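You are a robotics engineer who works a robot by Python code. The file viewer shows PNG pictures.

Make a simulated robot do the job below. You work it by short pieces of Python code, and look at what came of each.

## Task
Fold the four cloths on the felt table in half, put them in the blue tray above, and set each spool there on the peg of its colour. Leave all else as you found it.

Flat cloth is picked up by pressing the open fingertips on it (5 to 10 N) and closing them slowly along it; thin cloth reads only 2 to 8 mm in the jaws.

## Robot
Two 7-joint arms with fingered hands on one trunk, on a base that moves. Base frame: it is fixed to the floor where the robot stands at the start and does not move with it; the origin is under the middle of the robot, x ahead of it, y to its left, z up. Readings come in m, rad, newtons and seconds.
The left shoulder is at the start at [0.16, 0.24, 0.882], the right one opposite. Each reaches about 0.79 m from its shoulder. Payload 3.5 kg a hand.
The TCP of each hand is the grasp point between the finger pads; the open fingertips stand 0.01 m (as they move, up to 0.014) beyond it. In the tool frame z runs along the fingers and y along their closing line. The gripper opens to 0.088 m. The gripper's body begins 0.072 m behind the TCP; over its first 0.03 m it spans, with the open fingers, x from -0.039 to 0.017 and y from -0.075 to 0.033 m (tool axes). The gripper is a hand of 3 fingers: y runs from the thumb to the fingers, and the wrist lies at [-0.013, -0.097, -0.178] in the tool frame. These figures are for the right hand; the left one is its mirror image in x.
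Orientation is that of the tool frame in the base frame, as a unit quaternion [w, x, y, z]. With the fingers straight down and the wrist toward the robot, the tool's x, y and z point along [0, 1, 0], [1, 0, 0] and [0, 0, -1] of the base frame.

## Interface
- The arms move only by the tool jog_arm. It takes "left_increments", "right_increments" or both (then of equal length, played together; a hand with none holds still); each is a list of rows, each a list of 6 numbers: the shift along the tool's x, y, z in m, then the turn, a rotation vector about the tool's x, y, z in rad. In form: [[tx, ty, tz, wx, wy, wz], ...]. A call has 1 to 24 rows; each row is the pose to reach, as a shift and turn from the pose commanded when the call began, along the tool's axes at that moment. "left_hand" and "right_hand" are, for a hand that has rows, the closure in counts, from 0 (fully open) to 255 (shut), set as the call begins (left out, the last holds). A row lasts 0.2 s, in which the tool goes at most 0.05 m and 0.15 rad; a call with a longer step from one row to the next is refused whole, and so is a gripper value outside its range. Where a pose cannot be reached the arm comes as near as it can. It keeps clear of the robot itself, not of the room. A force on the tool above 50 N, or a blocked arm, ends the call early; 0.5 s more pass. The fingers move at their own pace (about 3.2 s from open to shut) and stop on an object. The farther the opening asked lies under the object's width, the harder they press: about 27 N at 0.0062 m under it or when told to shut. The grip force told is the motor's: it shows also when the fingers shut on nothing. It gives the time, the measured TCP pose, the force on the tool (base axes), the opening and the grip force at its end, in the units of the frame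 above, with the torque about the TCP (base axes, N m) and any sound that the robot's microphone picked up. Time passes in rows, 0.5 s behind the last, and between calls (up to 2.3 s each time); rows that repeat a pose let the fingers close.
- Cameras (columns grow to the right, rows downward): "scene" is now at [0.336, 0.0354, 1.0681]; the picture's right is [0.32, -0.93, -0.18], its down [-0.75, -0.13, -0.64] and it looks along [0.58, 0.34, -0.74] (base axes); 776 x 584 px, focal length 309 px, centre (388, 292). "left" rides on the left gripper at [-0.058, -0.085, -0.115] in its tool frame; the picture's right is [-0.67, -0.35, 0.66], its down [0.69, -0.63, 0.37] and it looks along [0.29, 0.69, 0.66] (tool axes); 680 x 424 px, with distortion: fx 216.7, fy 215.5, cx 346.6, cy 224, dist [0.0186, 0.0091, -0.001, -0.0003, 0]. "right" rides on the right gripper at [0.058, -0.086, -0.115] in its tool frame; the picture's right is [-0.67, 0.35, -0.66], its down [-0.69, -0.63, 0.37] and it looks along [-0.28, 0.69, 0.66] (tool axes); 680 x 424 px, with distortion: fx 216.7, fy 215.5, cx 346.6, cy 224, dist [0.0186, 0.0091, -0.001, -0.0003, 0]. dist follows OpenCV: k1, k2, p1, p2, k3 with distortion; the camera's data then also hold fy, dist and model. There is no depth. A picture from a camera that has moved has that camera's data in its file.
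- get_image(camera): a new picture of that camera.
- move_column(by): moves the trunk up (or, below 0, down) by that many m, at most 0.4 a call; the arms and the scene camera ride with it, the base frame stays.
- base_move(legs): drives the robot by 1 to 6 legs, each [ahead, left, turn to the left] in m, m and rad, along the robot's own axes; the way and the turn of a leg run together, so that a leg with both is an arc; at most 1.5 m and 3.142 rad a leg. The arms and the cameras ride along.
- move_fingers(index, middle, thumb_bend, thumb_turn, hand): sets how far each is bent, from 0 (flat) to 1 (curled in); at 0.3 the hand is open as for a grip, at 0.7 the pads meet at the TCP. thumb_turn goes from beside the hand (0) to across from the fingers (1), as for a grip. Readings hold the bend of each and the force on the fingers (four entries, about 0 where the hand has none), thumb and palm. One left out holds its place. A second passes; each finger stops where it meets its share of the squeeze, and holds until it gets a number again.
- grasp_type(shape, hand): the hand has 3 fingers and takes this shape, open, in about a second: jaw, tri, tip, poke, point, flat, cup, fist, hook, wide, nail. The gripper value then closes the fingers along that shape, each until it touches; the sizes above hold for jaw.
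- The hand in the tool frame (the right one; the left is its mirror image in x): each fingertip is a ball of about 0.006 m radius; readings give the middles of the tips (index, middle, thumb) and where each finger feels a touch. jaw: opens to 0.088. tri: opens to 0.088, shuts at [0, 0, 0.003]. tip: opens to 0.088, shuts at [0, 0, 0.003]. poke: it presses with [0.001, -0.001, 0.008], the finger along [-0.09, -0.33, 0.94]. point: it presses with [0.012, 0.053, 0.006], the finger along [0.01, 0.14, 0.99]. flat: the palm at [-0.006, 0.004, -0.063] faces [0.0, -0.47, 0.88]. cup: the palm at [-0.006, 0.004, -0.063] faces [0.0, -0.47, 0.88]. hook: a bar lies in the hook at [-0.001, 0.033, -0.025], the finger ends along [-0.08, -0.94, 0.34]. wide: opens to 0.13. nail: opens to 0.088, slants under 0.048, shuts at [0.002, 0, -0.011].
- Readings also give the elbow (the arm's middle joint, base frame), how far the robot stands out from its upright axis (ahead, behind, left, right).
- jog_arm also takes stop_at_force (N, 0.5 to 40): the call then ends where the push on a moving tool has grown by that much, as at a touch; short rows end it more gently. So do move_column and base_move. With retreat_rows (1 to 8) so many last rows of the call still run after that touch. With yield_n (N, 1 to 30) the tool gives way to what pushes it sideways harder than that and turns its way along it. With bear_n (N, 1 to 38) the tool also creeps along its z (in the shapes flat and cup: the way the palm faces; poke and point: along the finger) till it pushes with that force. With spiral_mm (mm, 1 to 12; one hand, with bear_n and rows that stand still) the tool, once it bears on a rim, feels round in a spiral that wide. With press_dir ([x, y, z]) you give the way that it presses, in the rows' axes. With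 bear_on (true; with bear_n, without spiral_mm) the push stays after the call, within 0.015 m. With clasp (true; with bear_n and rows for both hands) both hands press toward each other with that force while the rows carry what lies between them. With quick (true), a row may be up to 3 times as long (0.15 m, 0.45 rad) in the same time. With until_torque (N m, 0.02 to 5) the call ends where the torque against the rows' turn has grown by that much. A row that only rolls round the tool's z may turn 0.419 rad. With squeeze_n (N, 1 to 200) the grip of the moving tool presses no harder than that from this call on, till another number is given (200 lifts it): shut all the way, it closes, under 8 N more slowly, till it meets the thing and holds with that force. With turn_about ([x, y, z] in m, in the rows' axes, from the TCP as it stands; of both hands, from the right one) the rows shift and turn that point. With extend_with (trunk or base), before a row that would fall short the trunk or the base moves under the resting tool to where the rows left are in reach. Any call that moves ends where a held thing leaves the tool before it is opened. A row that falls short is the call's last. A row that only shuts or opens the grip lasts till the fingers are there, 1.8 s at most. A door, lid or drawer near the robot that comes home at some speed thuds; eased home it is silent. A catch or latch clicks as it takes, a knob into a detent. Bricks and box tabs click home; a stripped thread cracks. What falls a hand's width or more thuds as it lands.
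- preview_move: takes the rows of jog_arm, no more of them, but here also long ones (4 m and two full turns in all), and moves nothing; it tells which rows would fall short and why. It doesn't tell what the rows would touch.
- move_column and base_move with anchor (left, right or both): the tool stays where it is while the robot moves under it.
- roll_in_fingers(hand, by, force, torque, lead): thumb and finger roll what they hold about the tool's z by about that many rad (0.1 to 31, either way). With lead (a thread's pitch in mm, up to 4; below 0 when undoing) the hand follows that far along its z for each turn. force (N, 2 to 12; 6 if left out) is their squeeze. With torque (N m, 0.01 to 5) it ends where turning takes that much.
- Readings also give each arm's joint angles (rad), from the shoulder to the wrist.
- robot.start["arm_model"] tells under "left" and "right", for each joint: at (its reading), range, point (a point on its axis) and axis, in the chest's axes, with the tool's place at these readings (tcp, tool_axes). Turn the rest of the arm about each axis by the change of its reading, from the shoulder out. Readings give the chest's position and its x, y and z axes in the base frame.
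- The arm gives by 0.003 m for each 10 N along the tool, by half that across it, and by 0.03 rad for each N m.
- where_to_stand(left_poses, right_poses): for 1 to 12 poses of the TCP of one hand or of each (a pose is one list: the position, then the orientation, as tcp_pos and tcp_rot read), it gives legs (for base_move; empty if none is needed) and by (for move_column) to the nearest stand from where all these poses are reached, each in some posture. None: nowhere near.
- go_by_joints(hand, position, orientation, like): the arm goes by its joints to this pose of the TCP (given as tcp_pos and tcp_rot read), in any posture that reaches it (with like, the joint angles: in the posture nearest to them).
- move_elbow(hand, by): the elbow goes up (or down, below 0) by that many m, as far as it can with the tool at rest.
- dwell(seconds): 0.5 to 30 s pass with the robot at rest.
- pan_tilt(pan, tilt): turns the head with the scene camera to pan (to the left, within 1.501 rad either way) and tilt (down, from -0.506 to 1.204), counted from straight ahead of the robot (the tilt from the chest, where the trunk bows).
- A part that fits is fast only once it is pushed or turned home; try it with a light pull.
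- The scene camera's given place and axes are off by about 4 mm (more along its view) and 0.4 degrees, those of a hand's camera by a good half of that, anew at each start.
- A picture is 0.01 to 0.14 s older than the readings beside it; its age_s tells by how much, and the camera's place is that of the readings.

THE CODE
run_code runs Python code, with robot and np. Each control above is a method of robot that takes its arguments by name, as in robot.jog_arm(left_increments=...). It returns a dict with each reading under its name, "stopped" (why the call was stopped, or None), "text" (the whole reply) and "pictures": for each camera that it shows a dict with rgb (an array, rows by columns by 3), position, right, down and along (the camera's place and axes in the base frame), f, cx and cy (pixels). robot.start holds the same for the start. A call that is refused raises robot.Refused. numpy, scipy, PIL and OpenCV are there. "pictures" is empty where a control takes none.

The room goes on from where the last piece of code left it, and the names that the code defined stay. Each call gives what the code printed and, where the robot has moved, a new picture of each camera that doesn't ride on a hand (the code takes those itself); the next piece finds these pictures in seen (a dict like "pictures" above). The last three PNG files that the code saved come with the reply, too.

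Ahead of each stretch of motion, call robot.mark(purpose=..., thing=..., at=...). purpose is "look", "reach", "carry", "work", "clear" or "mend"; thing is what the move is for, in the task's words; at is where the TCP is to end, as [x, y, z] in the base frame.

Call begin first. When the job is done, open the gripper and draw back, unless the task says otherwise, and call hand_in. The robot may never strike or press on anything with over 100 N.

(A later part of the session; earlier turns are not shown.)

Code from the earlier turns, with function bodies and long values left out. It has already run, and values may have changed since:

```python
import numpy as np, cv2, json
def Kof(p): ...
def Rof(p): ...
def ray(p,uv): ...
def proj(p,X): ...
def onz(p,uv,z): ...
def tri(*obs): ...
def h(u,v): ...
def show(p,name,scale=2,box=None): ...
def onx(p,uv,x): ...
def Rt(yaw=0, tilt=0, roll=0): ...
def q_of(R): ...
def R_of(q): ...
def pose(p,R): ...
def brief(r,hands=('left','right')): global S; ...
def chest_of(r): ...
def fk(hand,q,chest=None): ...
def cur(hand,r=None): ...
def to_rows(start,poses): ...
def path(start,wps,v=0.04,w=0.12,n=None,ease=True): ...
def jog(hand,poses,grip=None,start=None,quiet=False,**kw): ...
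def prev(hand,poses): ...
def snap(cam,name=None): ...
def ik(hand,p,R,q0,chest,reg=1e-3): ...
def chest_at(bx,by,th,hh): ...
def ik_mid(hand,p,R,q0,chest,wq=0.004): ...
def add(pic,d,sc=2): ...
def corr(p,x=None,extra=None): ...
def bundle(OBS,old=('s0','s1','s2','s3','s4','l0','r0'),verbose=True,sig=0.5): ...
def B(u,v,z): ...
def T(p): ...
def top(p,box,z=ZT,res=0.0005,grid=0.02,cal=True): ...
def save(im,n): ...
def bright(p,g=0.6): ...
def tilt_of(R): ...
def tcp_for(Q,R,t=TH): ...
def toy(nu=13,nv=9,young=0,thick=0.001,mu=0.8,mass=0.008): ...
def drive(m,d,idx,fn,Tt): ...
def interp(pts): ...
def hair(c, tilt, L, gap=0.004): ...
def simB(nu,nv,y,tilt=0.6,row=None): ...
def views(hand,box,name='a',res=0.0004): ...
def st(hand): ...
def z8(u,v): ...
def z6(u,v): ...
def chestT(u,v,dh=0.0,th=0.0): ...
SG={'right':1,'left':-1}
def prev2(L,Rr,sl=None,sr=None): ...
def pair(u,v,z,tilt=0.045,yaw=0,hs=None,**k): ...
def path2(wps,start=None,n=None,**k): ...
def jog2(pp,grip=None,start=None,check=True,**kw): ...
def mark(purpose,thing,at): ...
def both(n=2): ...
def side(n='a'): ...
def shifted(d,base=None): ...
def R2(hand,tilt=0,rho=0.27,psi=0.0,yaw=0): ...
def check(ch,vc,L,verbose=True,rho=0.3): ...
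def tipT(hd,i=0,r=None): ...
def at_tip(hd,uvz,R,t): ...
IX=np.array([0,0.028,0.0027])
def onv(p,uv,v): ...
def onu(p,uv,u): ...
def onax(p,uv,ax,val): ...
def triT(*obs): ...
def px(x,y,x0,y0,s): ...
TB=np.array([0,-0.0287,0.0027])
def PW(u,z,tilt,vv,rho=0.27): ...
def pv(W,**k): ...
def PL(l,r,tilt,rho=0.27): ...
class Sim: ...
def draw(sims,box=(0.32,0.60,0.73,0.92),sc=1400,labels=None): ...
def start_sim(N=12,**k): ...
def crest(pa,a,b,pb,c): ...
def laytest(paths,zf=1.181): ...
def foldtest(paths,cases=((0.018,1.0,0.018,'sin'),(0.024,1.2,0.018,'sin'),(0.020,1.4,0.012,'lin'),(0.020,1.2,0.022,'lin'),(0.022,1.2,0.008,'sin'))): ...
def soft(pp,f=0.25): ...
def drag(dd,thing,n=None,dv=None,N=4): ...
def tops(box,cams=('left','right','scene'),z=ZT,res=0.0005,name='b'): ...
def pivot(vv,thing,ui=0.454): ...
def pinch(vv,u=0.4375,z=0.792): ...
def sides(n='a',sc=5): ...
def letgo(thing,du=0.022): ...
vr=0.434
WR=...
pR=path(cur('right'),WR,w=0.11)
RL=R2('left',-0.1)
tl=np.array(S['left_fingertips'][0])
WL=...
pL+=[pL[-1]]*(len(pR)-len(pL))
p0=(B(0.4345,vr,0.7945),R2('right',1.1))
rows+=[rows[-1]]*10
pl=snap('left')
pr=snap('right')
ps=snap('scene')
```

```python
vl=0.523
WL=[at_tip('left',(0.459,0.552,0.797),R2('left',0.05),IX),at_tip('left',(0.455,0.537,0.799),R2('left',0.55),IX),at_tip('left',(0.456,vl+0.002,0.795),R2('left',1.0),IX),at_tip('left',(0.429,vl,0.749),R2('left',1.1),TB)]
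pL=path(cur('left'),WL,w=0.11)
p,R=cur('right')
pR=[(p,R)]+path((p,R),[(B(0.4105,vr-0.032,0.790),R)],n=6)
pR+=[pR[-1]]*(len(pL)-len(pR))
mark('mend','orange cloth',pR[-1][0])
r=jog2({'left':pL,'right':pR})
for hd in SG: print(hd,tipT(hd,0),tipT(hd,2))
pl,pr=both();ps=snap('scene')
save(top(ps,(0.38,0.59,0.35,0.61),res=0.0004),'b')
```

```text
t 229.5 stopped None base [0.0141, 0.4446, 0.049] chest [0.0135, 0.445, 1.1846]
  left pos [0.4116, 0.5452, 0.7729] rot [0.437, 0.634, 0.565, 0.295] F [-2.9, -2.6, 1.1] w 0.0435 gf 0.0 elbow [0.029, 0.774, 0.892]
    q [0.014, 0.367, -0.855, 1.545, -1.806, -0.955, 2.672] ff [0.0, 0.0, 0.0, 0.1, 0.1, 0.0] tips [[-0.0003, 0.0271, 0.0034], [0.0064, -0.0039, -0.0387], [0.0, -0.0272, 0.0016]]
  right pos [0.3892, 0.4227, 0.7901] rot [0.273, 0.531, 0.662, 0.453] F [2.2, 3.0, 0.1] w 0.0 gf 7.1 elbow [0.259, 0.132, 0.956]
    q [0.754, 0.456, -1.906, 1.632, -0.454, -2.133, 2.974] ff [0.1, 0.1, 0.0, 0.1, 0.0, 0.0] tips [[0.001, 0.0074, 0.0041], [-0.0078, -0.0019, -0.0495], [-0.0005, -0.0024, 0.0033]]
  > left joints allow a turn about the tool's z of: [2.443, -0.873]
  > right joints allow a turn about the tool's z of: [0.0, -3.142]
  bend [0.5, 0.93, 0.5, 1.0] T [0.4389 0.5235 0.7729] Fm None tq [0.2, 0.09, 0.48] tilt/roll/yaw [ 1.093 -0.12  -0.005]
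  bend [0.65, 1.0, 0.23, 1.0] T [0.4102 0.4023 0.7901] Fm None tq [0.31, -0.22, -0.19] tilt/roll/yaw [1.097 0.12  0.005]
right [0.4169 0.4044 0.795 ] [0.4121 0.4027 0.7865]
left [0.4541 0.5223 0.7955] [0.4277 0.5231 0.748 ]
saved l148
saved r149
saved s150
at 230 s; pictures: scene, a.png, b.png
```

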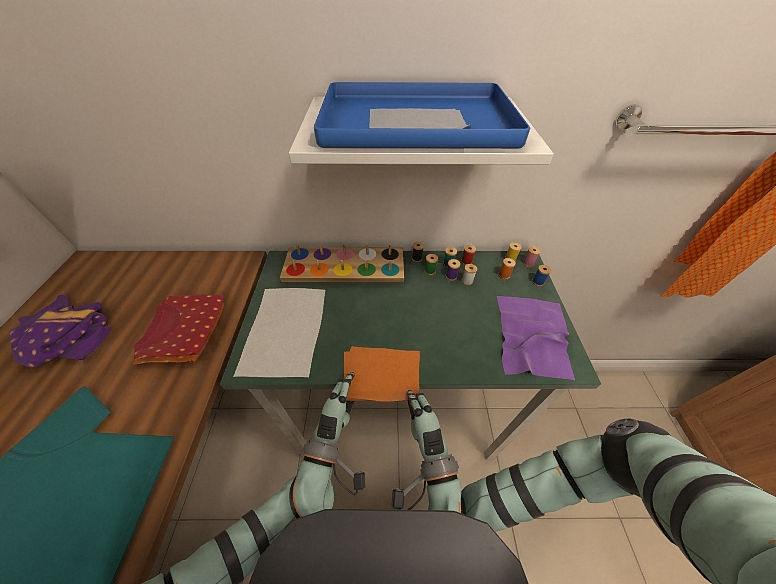

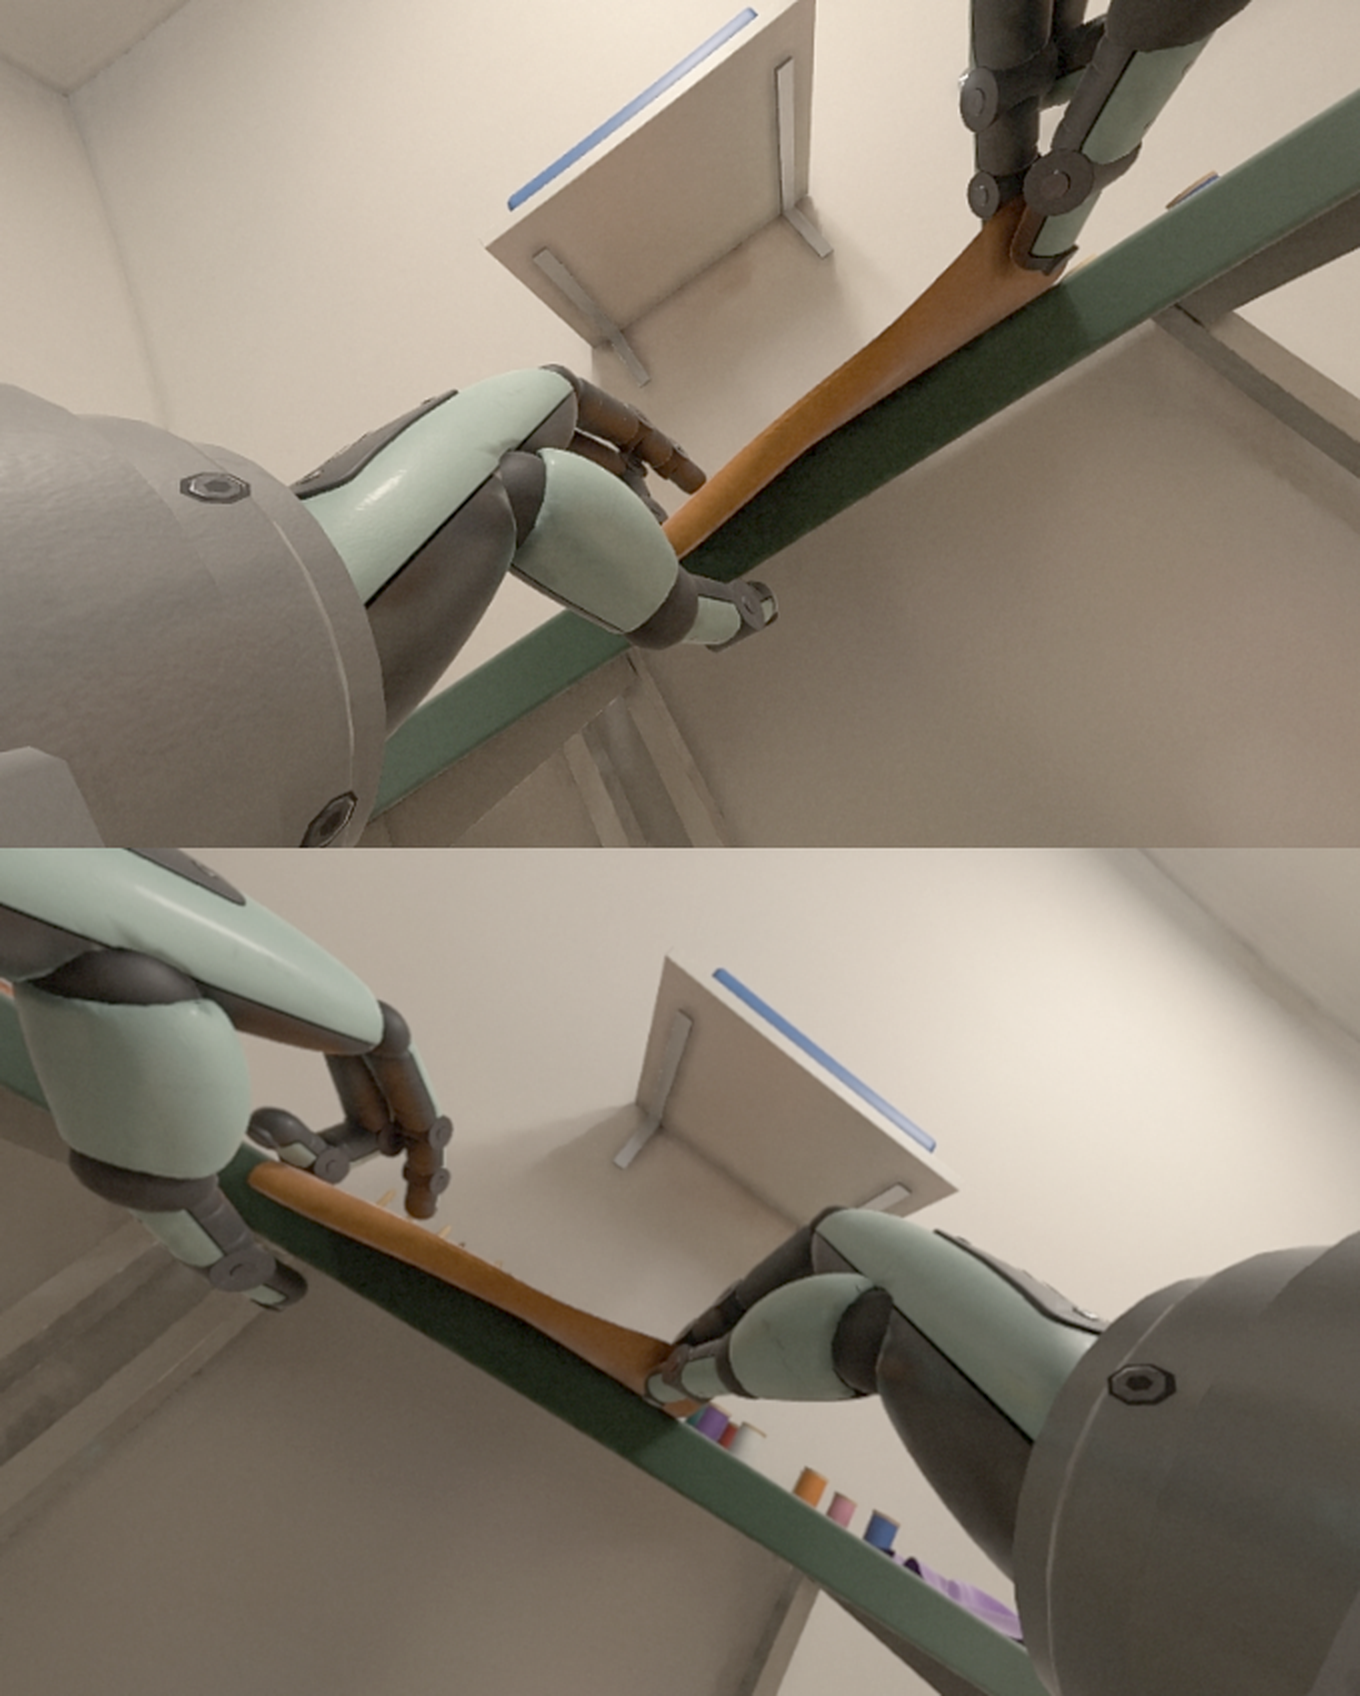

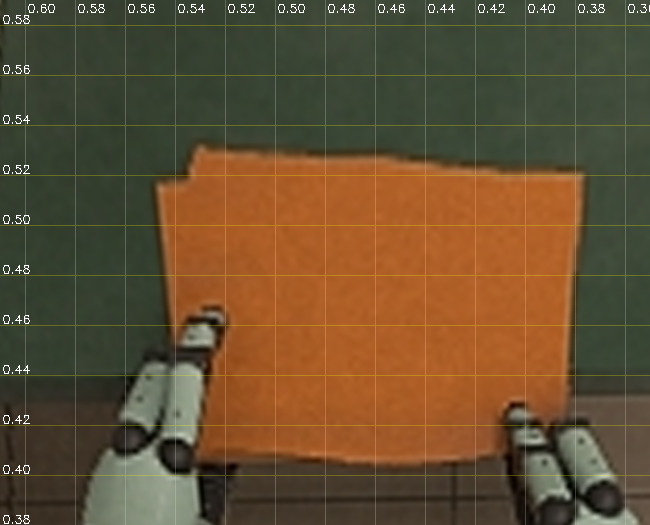

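```python
p0=(B(0.4225,0.521,0.788),R2('left',1.03))
rows=path(cur('left'),[p0],n=4);rows+=[rows[-1]]*9
mark('reach','orange cloth',p0[0])
jog('left',rows,grip=255,squeeze_n=7)
print(tipT('left',0),tipT('left',2))
pl,pr=sides('b')
W=[PL((0.440,0.521,0.85),(0.435,0.402,0.85),0.85),PL((0.49,0.505,0.98),(0.49,0.385,0.98),0.6)]
print(pv(W,n=9))
```

```text
t 232.6 stopped None base [0.0142, 0.4446, 0.049] chest [0.0133, 0.445, 1.1846]
  left pos [0.3957, 0.5417, 0.7889] rot [0.423, 0.641, 0.58, 0.272] F [-1.7, -3.1, -0.1] w 0.0 gf 7.2 elbow [0.005, 0.779, 0.896]
    q [-0.061, 0.384, -0.834, 1.702, -1.728, -0.845, 2.498] ff [0.0, 0.0, 0.0, 0.0, 0.0, 0.1] tips [[-0.0011, 0.0042, 0.0028], [0.0064, -0.0031, -0.0429], [0.0007, -0.0073, 0.0031]]
  > left joints allow a turn about the tool's z of: [2.618, -0.698]
[0.427  0.519  0.7913] [0.4218 0.5206 0.781 ]
saved l151
saved r152
(9, 'ok')
at 233 s; pictures: scene, b.png
```

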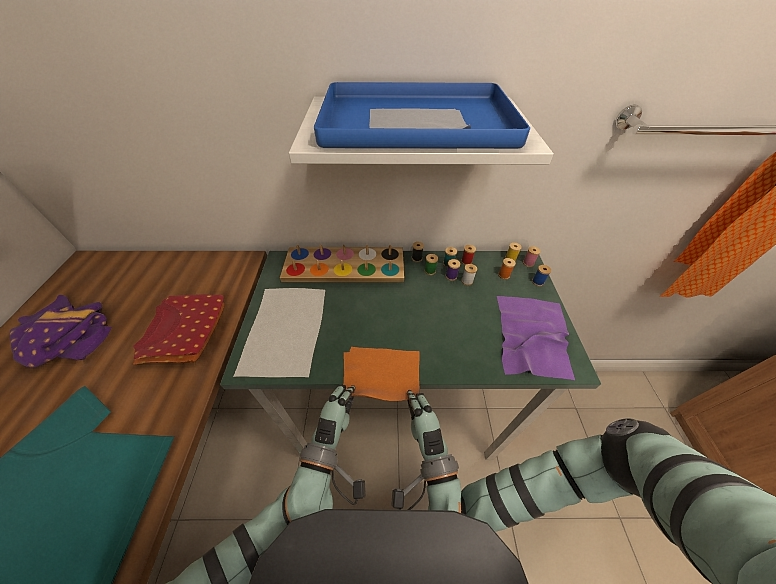

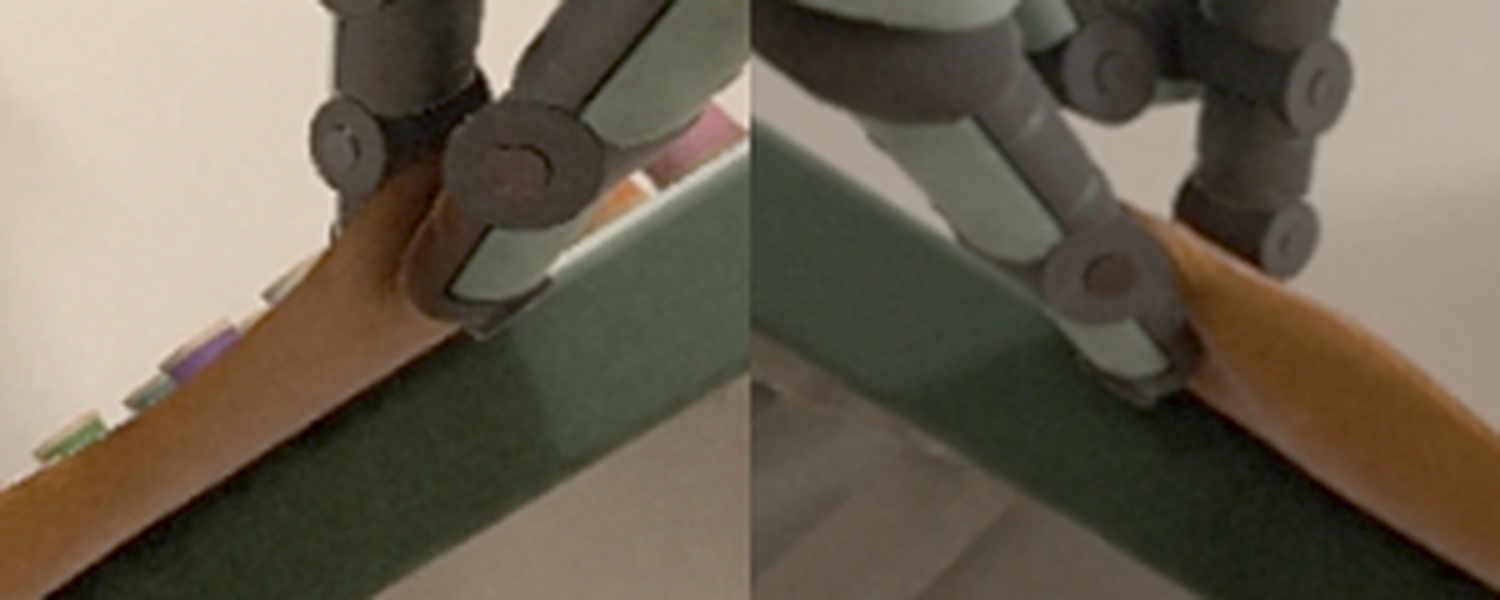

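```python
vt={'left':0.4630,'right':0.3435}
def mixv(a,b,f): return {hd:a[hd]*(1-f)+b[hd]*f for hd in SG}
v0={hd:T(cur(hd)[0])[1] for hd in SG}
W=[PL((0.440,v0['left'],0.85),(0.435,v0['right'],0.85),0.88),PW(0.49,0.99,0.62,mixv(v0,vt,0.4)),PW(0.515,1.15,0.6,mixv(v0,vt,0.8)),PW(0.56,1.325,0.7,vt),PW(0.68,1.36,0.8,vt),PW(0.79,1.335,0.85,vt),PW(0.824,1.315,0.85,vt)]
pp=path2(W,n=24)
print([round(float(np.linalg.norm(b[0]-a[0])),3) for a,b in zip(pp['left'][:-1],pp['left'][1:])])
mark('carry','orange cloth',B(0.705,0.3435,1.21))
r=jog2(pp)
pl,pr=both()
```

```text
[0.026, 0.029, 0.031, 0.034, 0.035, 0.037, 0.038, 0.04, 0.041, 0.041, 0.045, 0.048, 0.045, 0.035, 0.027, 0.039, 0.043, 0.037, 0.033, 0.032, 0.029, 0.026, 0.024]
t 239.0 stopped None base [0.0142, 0.4446, 0.049] chest [0.0172, 0.4448, 1.1835]
  left pos [0.7992, 0.5029, 1.314] rot [0.368, 0.662, 0.616, 0.214] F [-0.4, -2.2, -0.6] w 0.0 gf 7.6 elbow [0.361, 0.657, 1.237]
    q [1.735, 0.281, -0.457, 0.641, 0.492, -0.74, 0.878] ff [0.0, 0.0, 0.0, 0.1, 0.0, 0.0] tips [[-0.0011, 0.0042, 0.0028], [0.0074, -0.0027, -0.0487], [0.0007, -0.0073, 0.0031]]
  right pos [0.806, 0.3838, 1.3134] rot [0.193, 0.583, 0.693, 0.378] F [1.6, 2.1, -0.2] w 0.0 gf 7.6 elbow [0.38, 0.178, 1.26]
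    q [1.754, 0.635, -0.988, 0.846, 0.869, -0.635, 1.056] ff [0.1, 0.0, 0.1, 0.0, 0.0, 0.0] tips [[0.0027, 0.0052, 0.0035], [-0.0078, -0.0019, -0.0495], [0.0017, -0.0036, 0.0041]]
  > left joints allow a turn about the tool's z of: [0.175, -0.524]
  > right joints allow a turn about the tool's z of: [0.873, -0.175]
  bend [0.7, 1.0, 0.7, 1.0] T [0.8238 0.4615 1.314 ] Fm None tq [0.29, -0.19, 0.42] tilt/roll/yaw [ 0.851 -0.171 -0.004]
  bend [0.65, 1.0, 0.32, 1.0] T [0.8245 0.3422 1.3134] Fm None tq [0.17, -0.24, 0.02] tilt/roll/yaw [0.846 0.174 0.001]
saved l153
saved r154
at 239 s; pictures: scene, a.png
```

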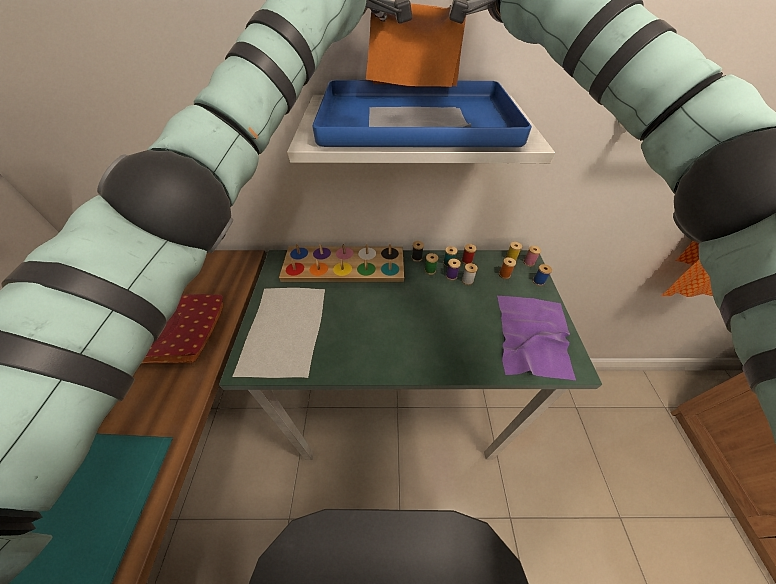

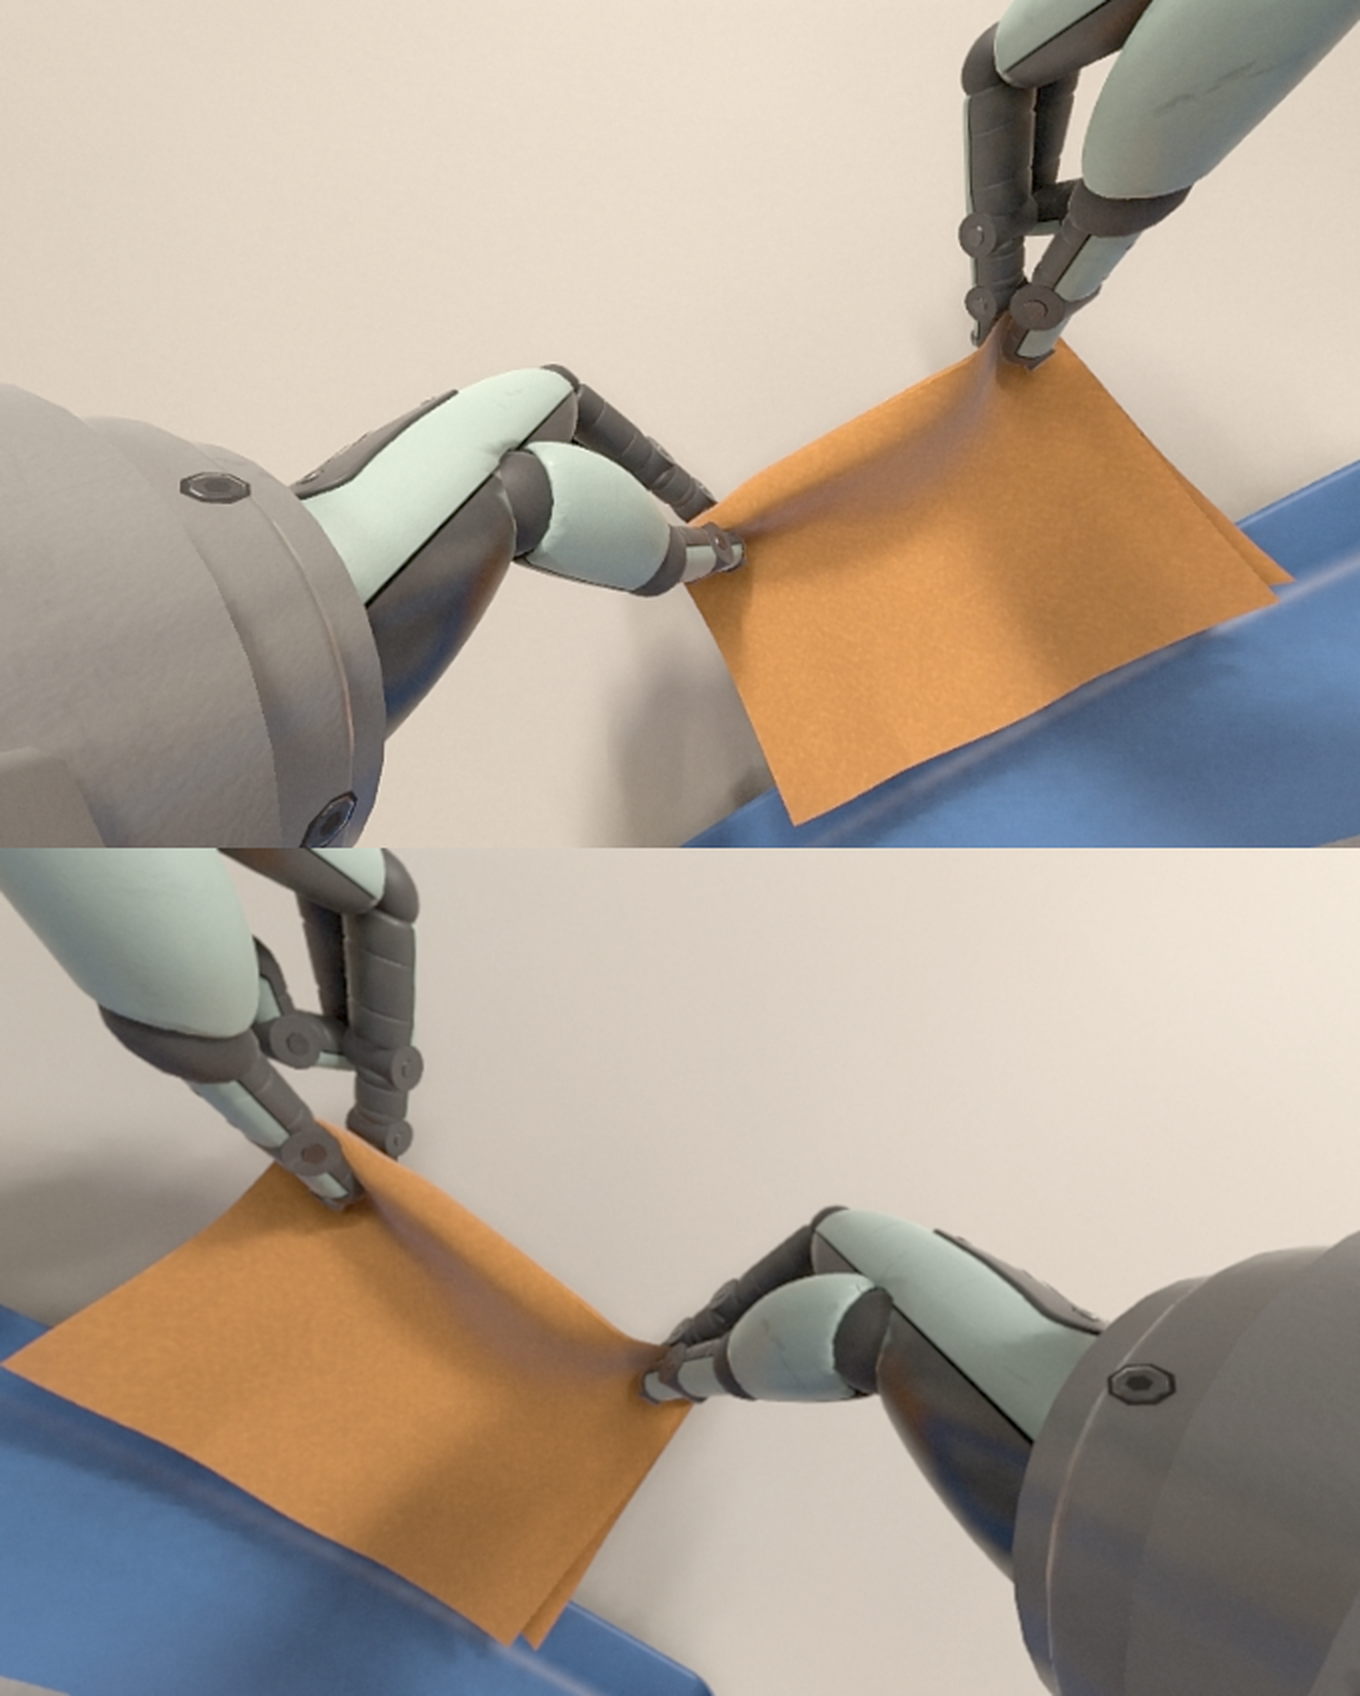

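```python
print(triT((pl,h(794,825)),(pr,h(2,1364-848))),triT((pl,h(1280,601)),(pr,h(512,1646-848))),triT((pl,h(1296,581)),(pr,h(537,1648-848))))
def laytest(paths,stub,zs,u0=0.826,z0=1.314):
    rows=[]
    for wps in paths:
        L=[];lab=[]
        for c,mu,dz in ((0.014,0.6,0),(0.016,1.0,0.004),(0.022,0.4,0.004),(0.022,0.8,0),(0.018,0.6,-0.004)):
            s=Sim([complex(u0,z0+stub-0.124+0.124*i/10) for i in range(11)],c=c,mu=mu,L=0.124,boxes=[(0.6,0.9,1.16,1.181+dz),(0.85,0.856,1.16,1.209),(0.64,0.645,1.16,1.209)]+[(a,b,1.17,c_+dz) for a,b,c_ in zs]);s.stub=stub;s.grip=(u0,z0,0.5)
            s.run([(u0,z0,0.5)],0.2,0.5,dt=0.0003);s.run(wps,2.2,dt=0.0003);L.append(s.copy());lab.append('%.3f mu%.1f'%(c,mu))
        rows.append(draw(L,box=(0.63,0.87,1.16,1.26),labels=lab))
    save(np.vstack(rows),'b')
laytest([[(0.821,1.291,0.5),(0.795,1.277,0.45),(0.766,1.252,0.4),(0.738,1.226,0.3),(0.712,1.208,0.3)],
         [(0.823,1.288,0.5),(0.798,1.274,0.45),(0.768,1.250,0.4),(0.740,1.225,0.3),(0.715,1.208,0.3)]],0.020,[(0.67,0.793,1.187)])
```

```text
(array([0.8192, 0.4946, 1.2185]), [array([-0.3, -0.8]), array([-1.3,  0.6])]) (array([0.8263, 0.3344, 1.2053]), [array([-3.9, -2.6]), array([-1.7,  3. ])]) (array([0.8289, 0.3261, 1.2064]), [array([-4.2, -2.7]), array([-1.7,  3.1])])
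at 239 s; pictures: b.png
```

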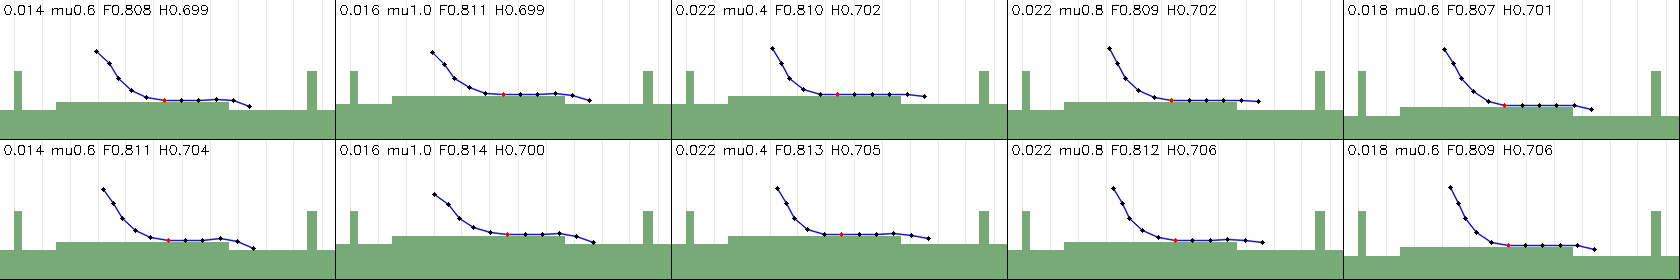

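```python
vt={'left':0.4615,'right':0.3425}
def PD(u,z,t,dl,dr): return PL((u,vt['left'],z+dl),(u,vt['right'],z+dr),t)
W=[PD(0.821,1.291,0.8,-0.005,0.003),PD(0.795,1.277,0.68,-0.004,0.002),PD(0.766,1.252,0.52,-0.002,0.001),PD(0.738,1.226,0.38,0,0),PL((0.715,vt['left'],1.209),(0.709,vt['right'],1.209),0.27)]
pp=path2(W,n=12)
mark('carry','orange cloth',W[-1]['right'][0])
r=jog2(pp)
pl,pr=tops((0.62,0.87,0.28,0.52),cams=('left','right'),z=1.187,res=0.0004)
show(np.vstack([bright(pl)[120:310,320:560],bright(pr)[120:310,140:380]]),'a',4)
```

```text
t 242.6 stopped None base [0.0142, 0.4446, 0.049] chest [0.0169, 0.4445, 1.1835]
  left pos [0.6902, 0.4972, 1.2092] rot [0.191, 0.69, 0.698, 0.003] F [-0.4, 0.0, 0.0] w 0.0 gf 6.7 elbow [0.3629, 0.683, 1.168]
    q [1.503, 0.284, -0.302, 1.162, 0.976, -1.724, 1.222] ff [0.0, 0.0, 0.0, 0.0, 0.0, 0.0] tips [[-0.0012, 0.0043, 0.0036], [0.0074, -0.0027, -0.0487], [0.0004, -0.0072, 0.0036]]
  right pos [0.6907, 0.3783, 1.2094] rot [-0.006, 0.663, 0.724, 0.191] F [1.0, 2.7, -1.0] w 0.0 gf 6.9 elbow [0.366, 0.113, 1.253]
    q [1.672, 0.841, -1.0, 1.332, 1.464, -1.309, 1.34] ff [0.1, 0.0, 0.1, 0.0, 0.0, 0.0] tips [[0.0026, 0.0071, 0.0045], [-0.0078, -0.0019, -0.0495], [0.0012, -0.0031, 0.0038]]
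  > left joints allow a turn about the tool's z of: [1.222, -1.047]
  > right joints allow a turn about the tool's z of: [1.396, -1.396]
  bend [0.69, 1.0, 0.7, 1.0] T [0.7146 0.4614 1.2092] Fm None tq [0.41, -0.05, -0.05] tilt/roll/yaw [ 0.271 -0.266 -0.002]
  bend [0.64, 1.0, 0.32, 1.0] T [0.7091 0.3426 1.2094] Fm None tq [-0.11, -0.15, -0.01] tilt/roll/yaw [ 0.272  0.265 -0.001]
saved l155
saved r156
at 243 s; pictures: scene, b.png, a.png
```

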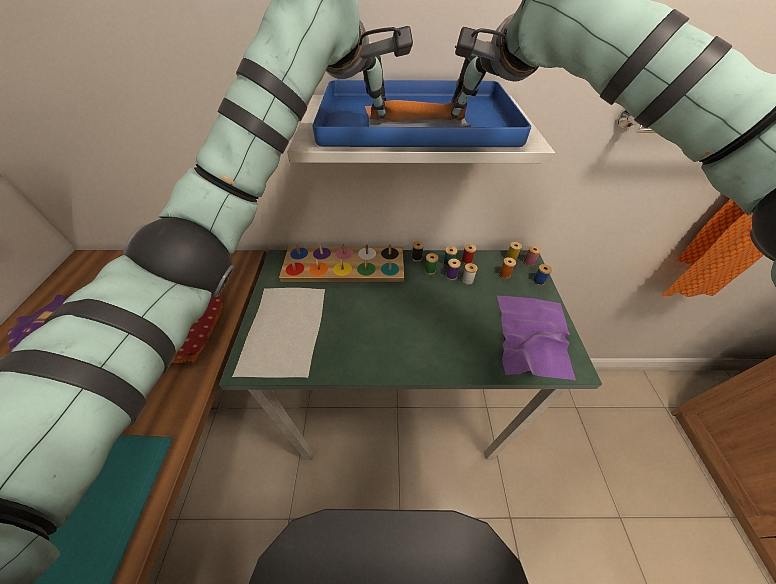

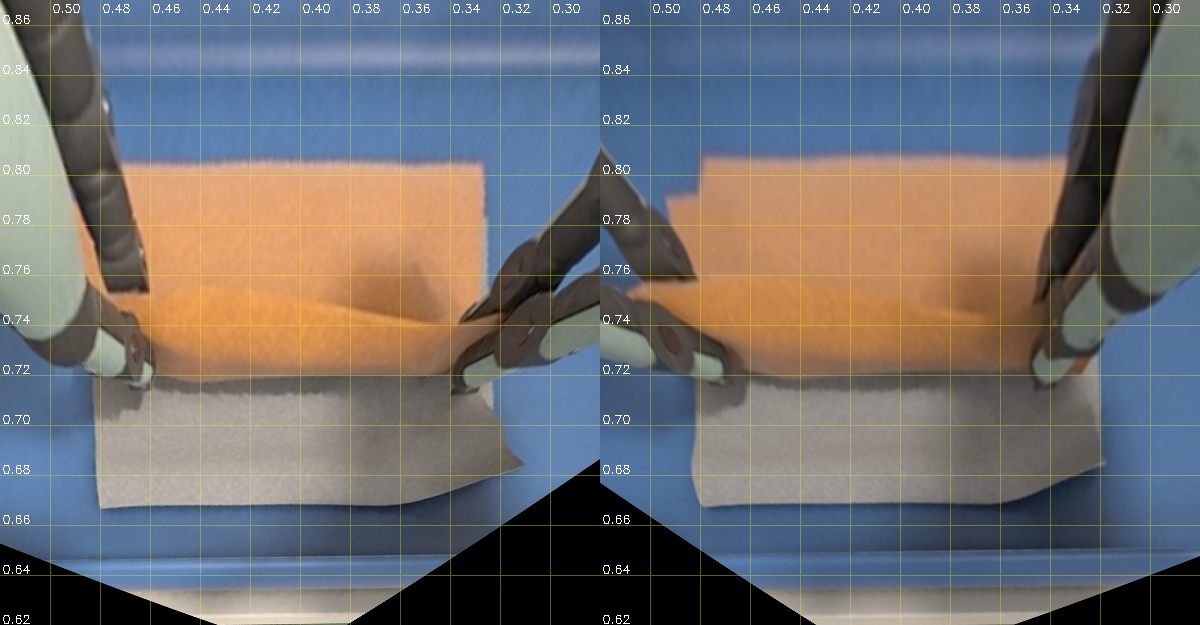

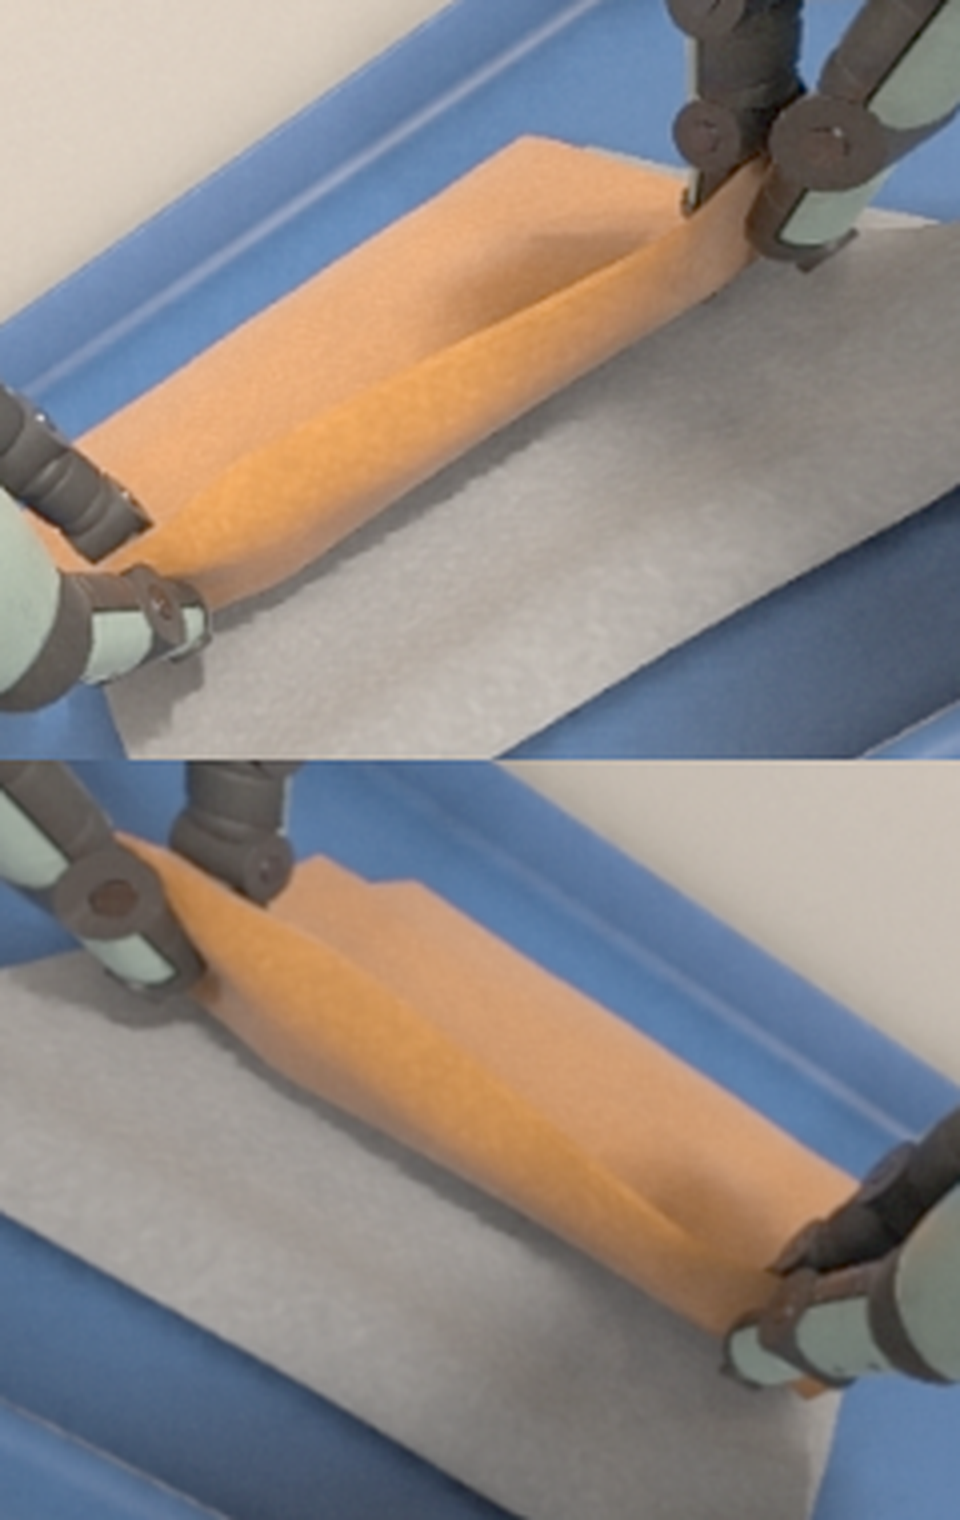

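```python
def letgo_tray(thing,du=-0.011):
    c={hd:T(cur(hd)[0]) for hd in SG}
    f=lambda a,b,t: PL(c['left']+[a,0,b],c['right']+[a,0,b],t)
    W=[f(du,0.004,0.15),f(du-0.006,0.020,0.12),f(-0.052,0.055,0.2)]
    p1=path2(W[:1],n=5);p2=path2(W[1:],start=W[0],n=6)
    pp={hd:p1[hd]+p2[hd] for hd in SG}
    mark('clear',thing,W[-1]['right'][0])
    return jog2(pp,grip=130)
letgo_tray('orange cloth')
pl,pr=tops((0.62,0.87,0.28,0.52),cams=('left','right'),z=1.19,res=0.0004)
show(np.vstack([bright(pl),bright(pr)]),'a',2)
```

```text
t 245.7 stopped None base [0.0142, 0.4446, 0.049] chest [0.0168, 0.4444, 1.1834]
  left pos [0.6389, 0.494, 1.2644] rot [0.164, 0.688, 0.707, -0.02] F [0.0, -0.9, 0.4] w 0.0428 gf 0.1 elbow [0.364, 0.673, 1.195]
    q [1.59, 0.271, -0.215, 1.258, 1.175, -2.105, 1.436] ff [0.1, 0.1, 0.1, 0.0, 0.1, 0.1] tips [[-0.0002, 0.0268, 0.0033], [0.0066, -0.0035, -0.0383], [-0.0004, -0.0296, 0.0032]]
  right pos [0.6384, 0.3761, 1.2648] rot [-0.028, 0.67, 0.723, 0.165] F [1.2, 1.9, -0.7] w 0.0435 gf 0.1 elbow [0.352, 0.102, 1.29]
    q [1.789, 0.916, -0.983, 1.429, 1.686, -1.534, 1.461] ff [0.1, 0.0, 0.0, 0.1, 0.0, 0.1] tips [[-0.0003, 0.0277, 0.0027], [-0.0081, -0.0037, -0.0406], [0.0004, -0.0297, 0.0034]]
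  > left joints allow a turn about the tool's z of: [1.396, -1.047]
  > right joints allow a turn about the tool's z of: [1.396, -1.571]
  bend [0.5, 0.93, 0.5, 1.0] T [0.6633 0.4608 1.2644] Fm None tq [0.25, -0.05, 0.18] tilt/roll/yaw [ 0.199 -0.262  0.003]
  bend [0.5, 0.93, 0.5, 1.0] T [0.6567 0.3431 1.2648] Fm None tq [-0.01, -0.19, -0.03] tilt/roll/yaw [ 0.203  0.265 -0.003]
saved l157
saved r158
at 246 s; pictures: scene, b.png, a.png
```

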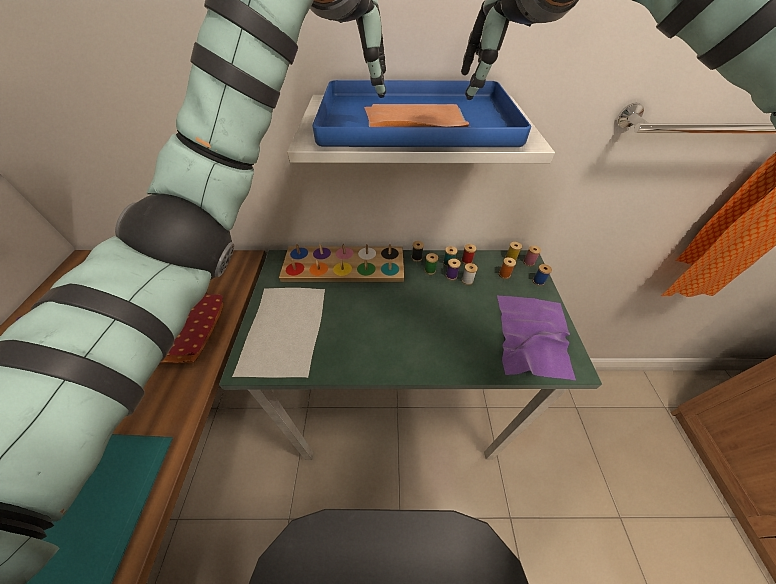

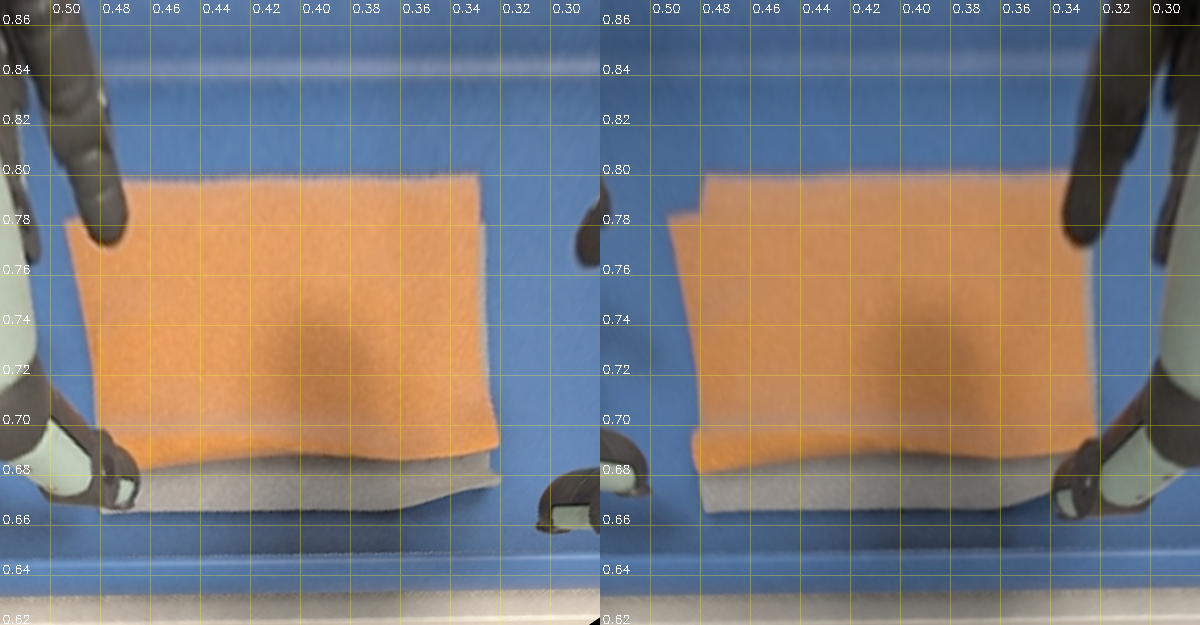

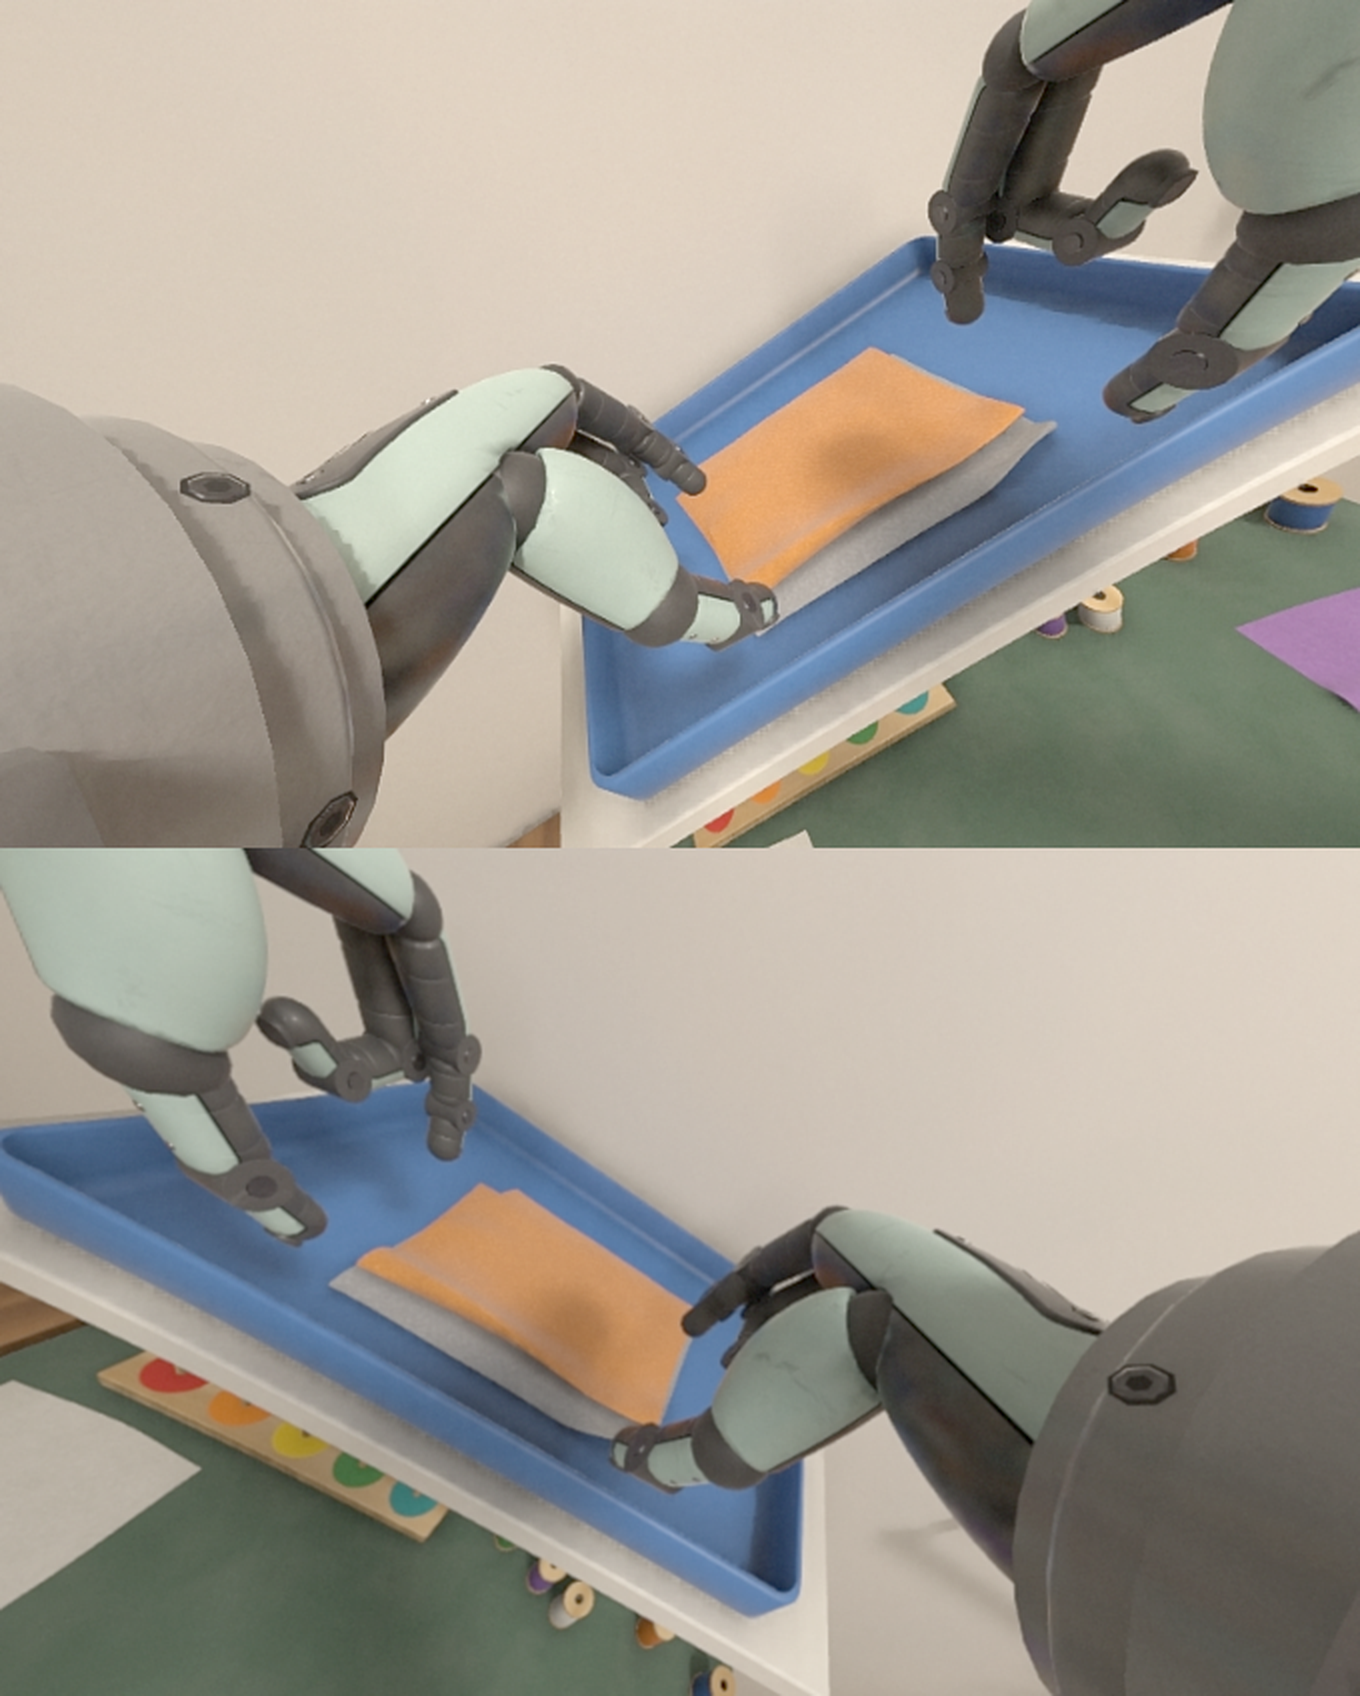

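```python
w1={'left':at_tip('left',(0.650,0.682,0.793),R2('left',-0.1),IX),'right':at_tip('right',(0.497,0.636,0.793),R2('right',-0.1),IX)}
W=[PW(0.575,1.25,0.25,{'left':0.49,'right':0.37}),PL((0.535,0.57,1.13),(0.52,0.45,1.13),0.22),PL((0.595,0.675,0.90),(0.478,0.615,0.90),0.0),w1]
print(pv(W,v=0.04))
print(pv(W+[shifted((-0.041,-0.195,-0.005),w1)],n=24))
pp=soft(path2(W,v=0.04))
for (p,R),(p2,_) in zip(pp['left'],pp['right']): print(np.round(T(p),3),np.round(T(p2),3))
```

```text
(19, 'ok')
(24, 'ok')
[0.637 0.466 1.263] [0.631 0.349 1.263]
[0.61  0.474 1.26 ] [0.604 0.357 1.259]
[0.586 0.483 1.254] [0.581 0.367 1.252]
[0.57  0.495 1.246] [0.563 0.379 1.241]
[0.556 0.511 1.227] [0.549 0.395 1.218]
[0.545 0.531 1.197] [0.536 0.415 1.186]
[0.537 0.552 1.161] [0.526 0.437 1.151]
[0.535 0.572 1.127] [0.517 0.458 1.118]
[0.538 0.59  1.095] [0.509 0.483 1.088]
[0.545 0.61  1.062] [0.502 0.509 1.057]
[0.555 0.628 1.028] [0.496 0.536 1.026]
[0.565 0.645 0.995] [0.491 0.561 0.995]
[0.576 0.659 0.962] [0.486 0.583 0.965]
[0.586 0.669 0.931] [0.482 0.601 0.935]
[0.595 0.675 0.9  ] [0.479 0.613 0.905]
[0.602 0.678 0.872] [0.476 0.622 0.876]
[0.61  0.681 0.845] [0.473 0.628 0.848]
[0.616 0.682 0.82 ] [0.471 0.632 0.822]
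[0.621 0.683 0.804] [0.47  0.635 0.804]
[0.622 0.683 0.798] [0.469 0.635 0.798]
at 246 s; pictures: scene
```

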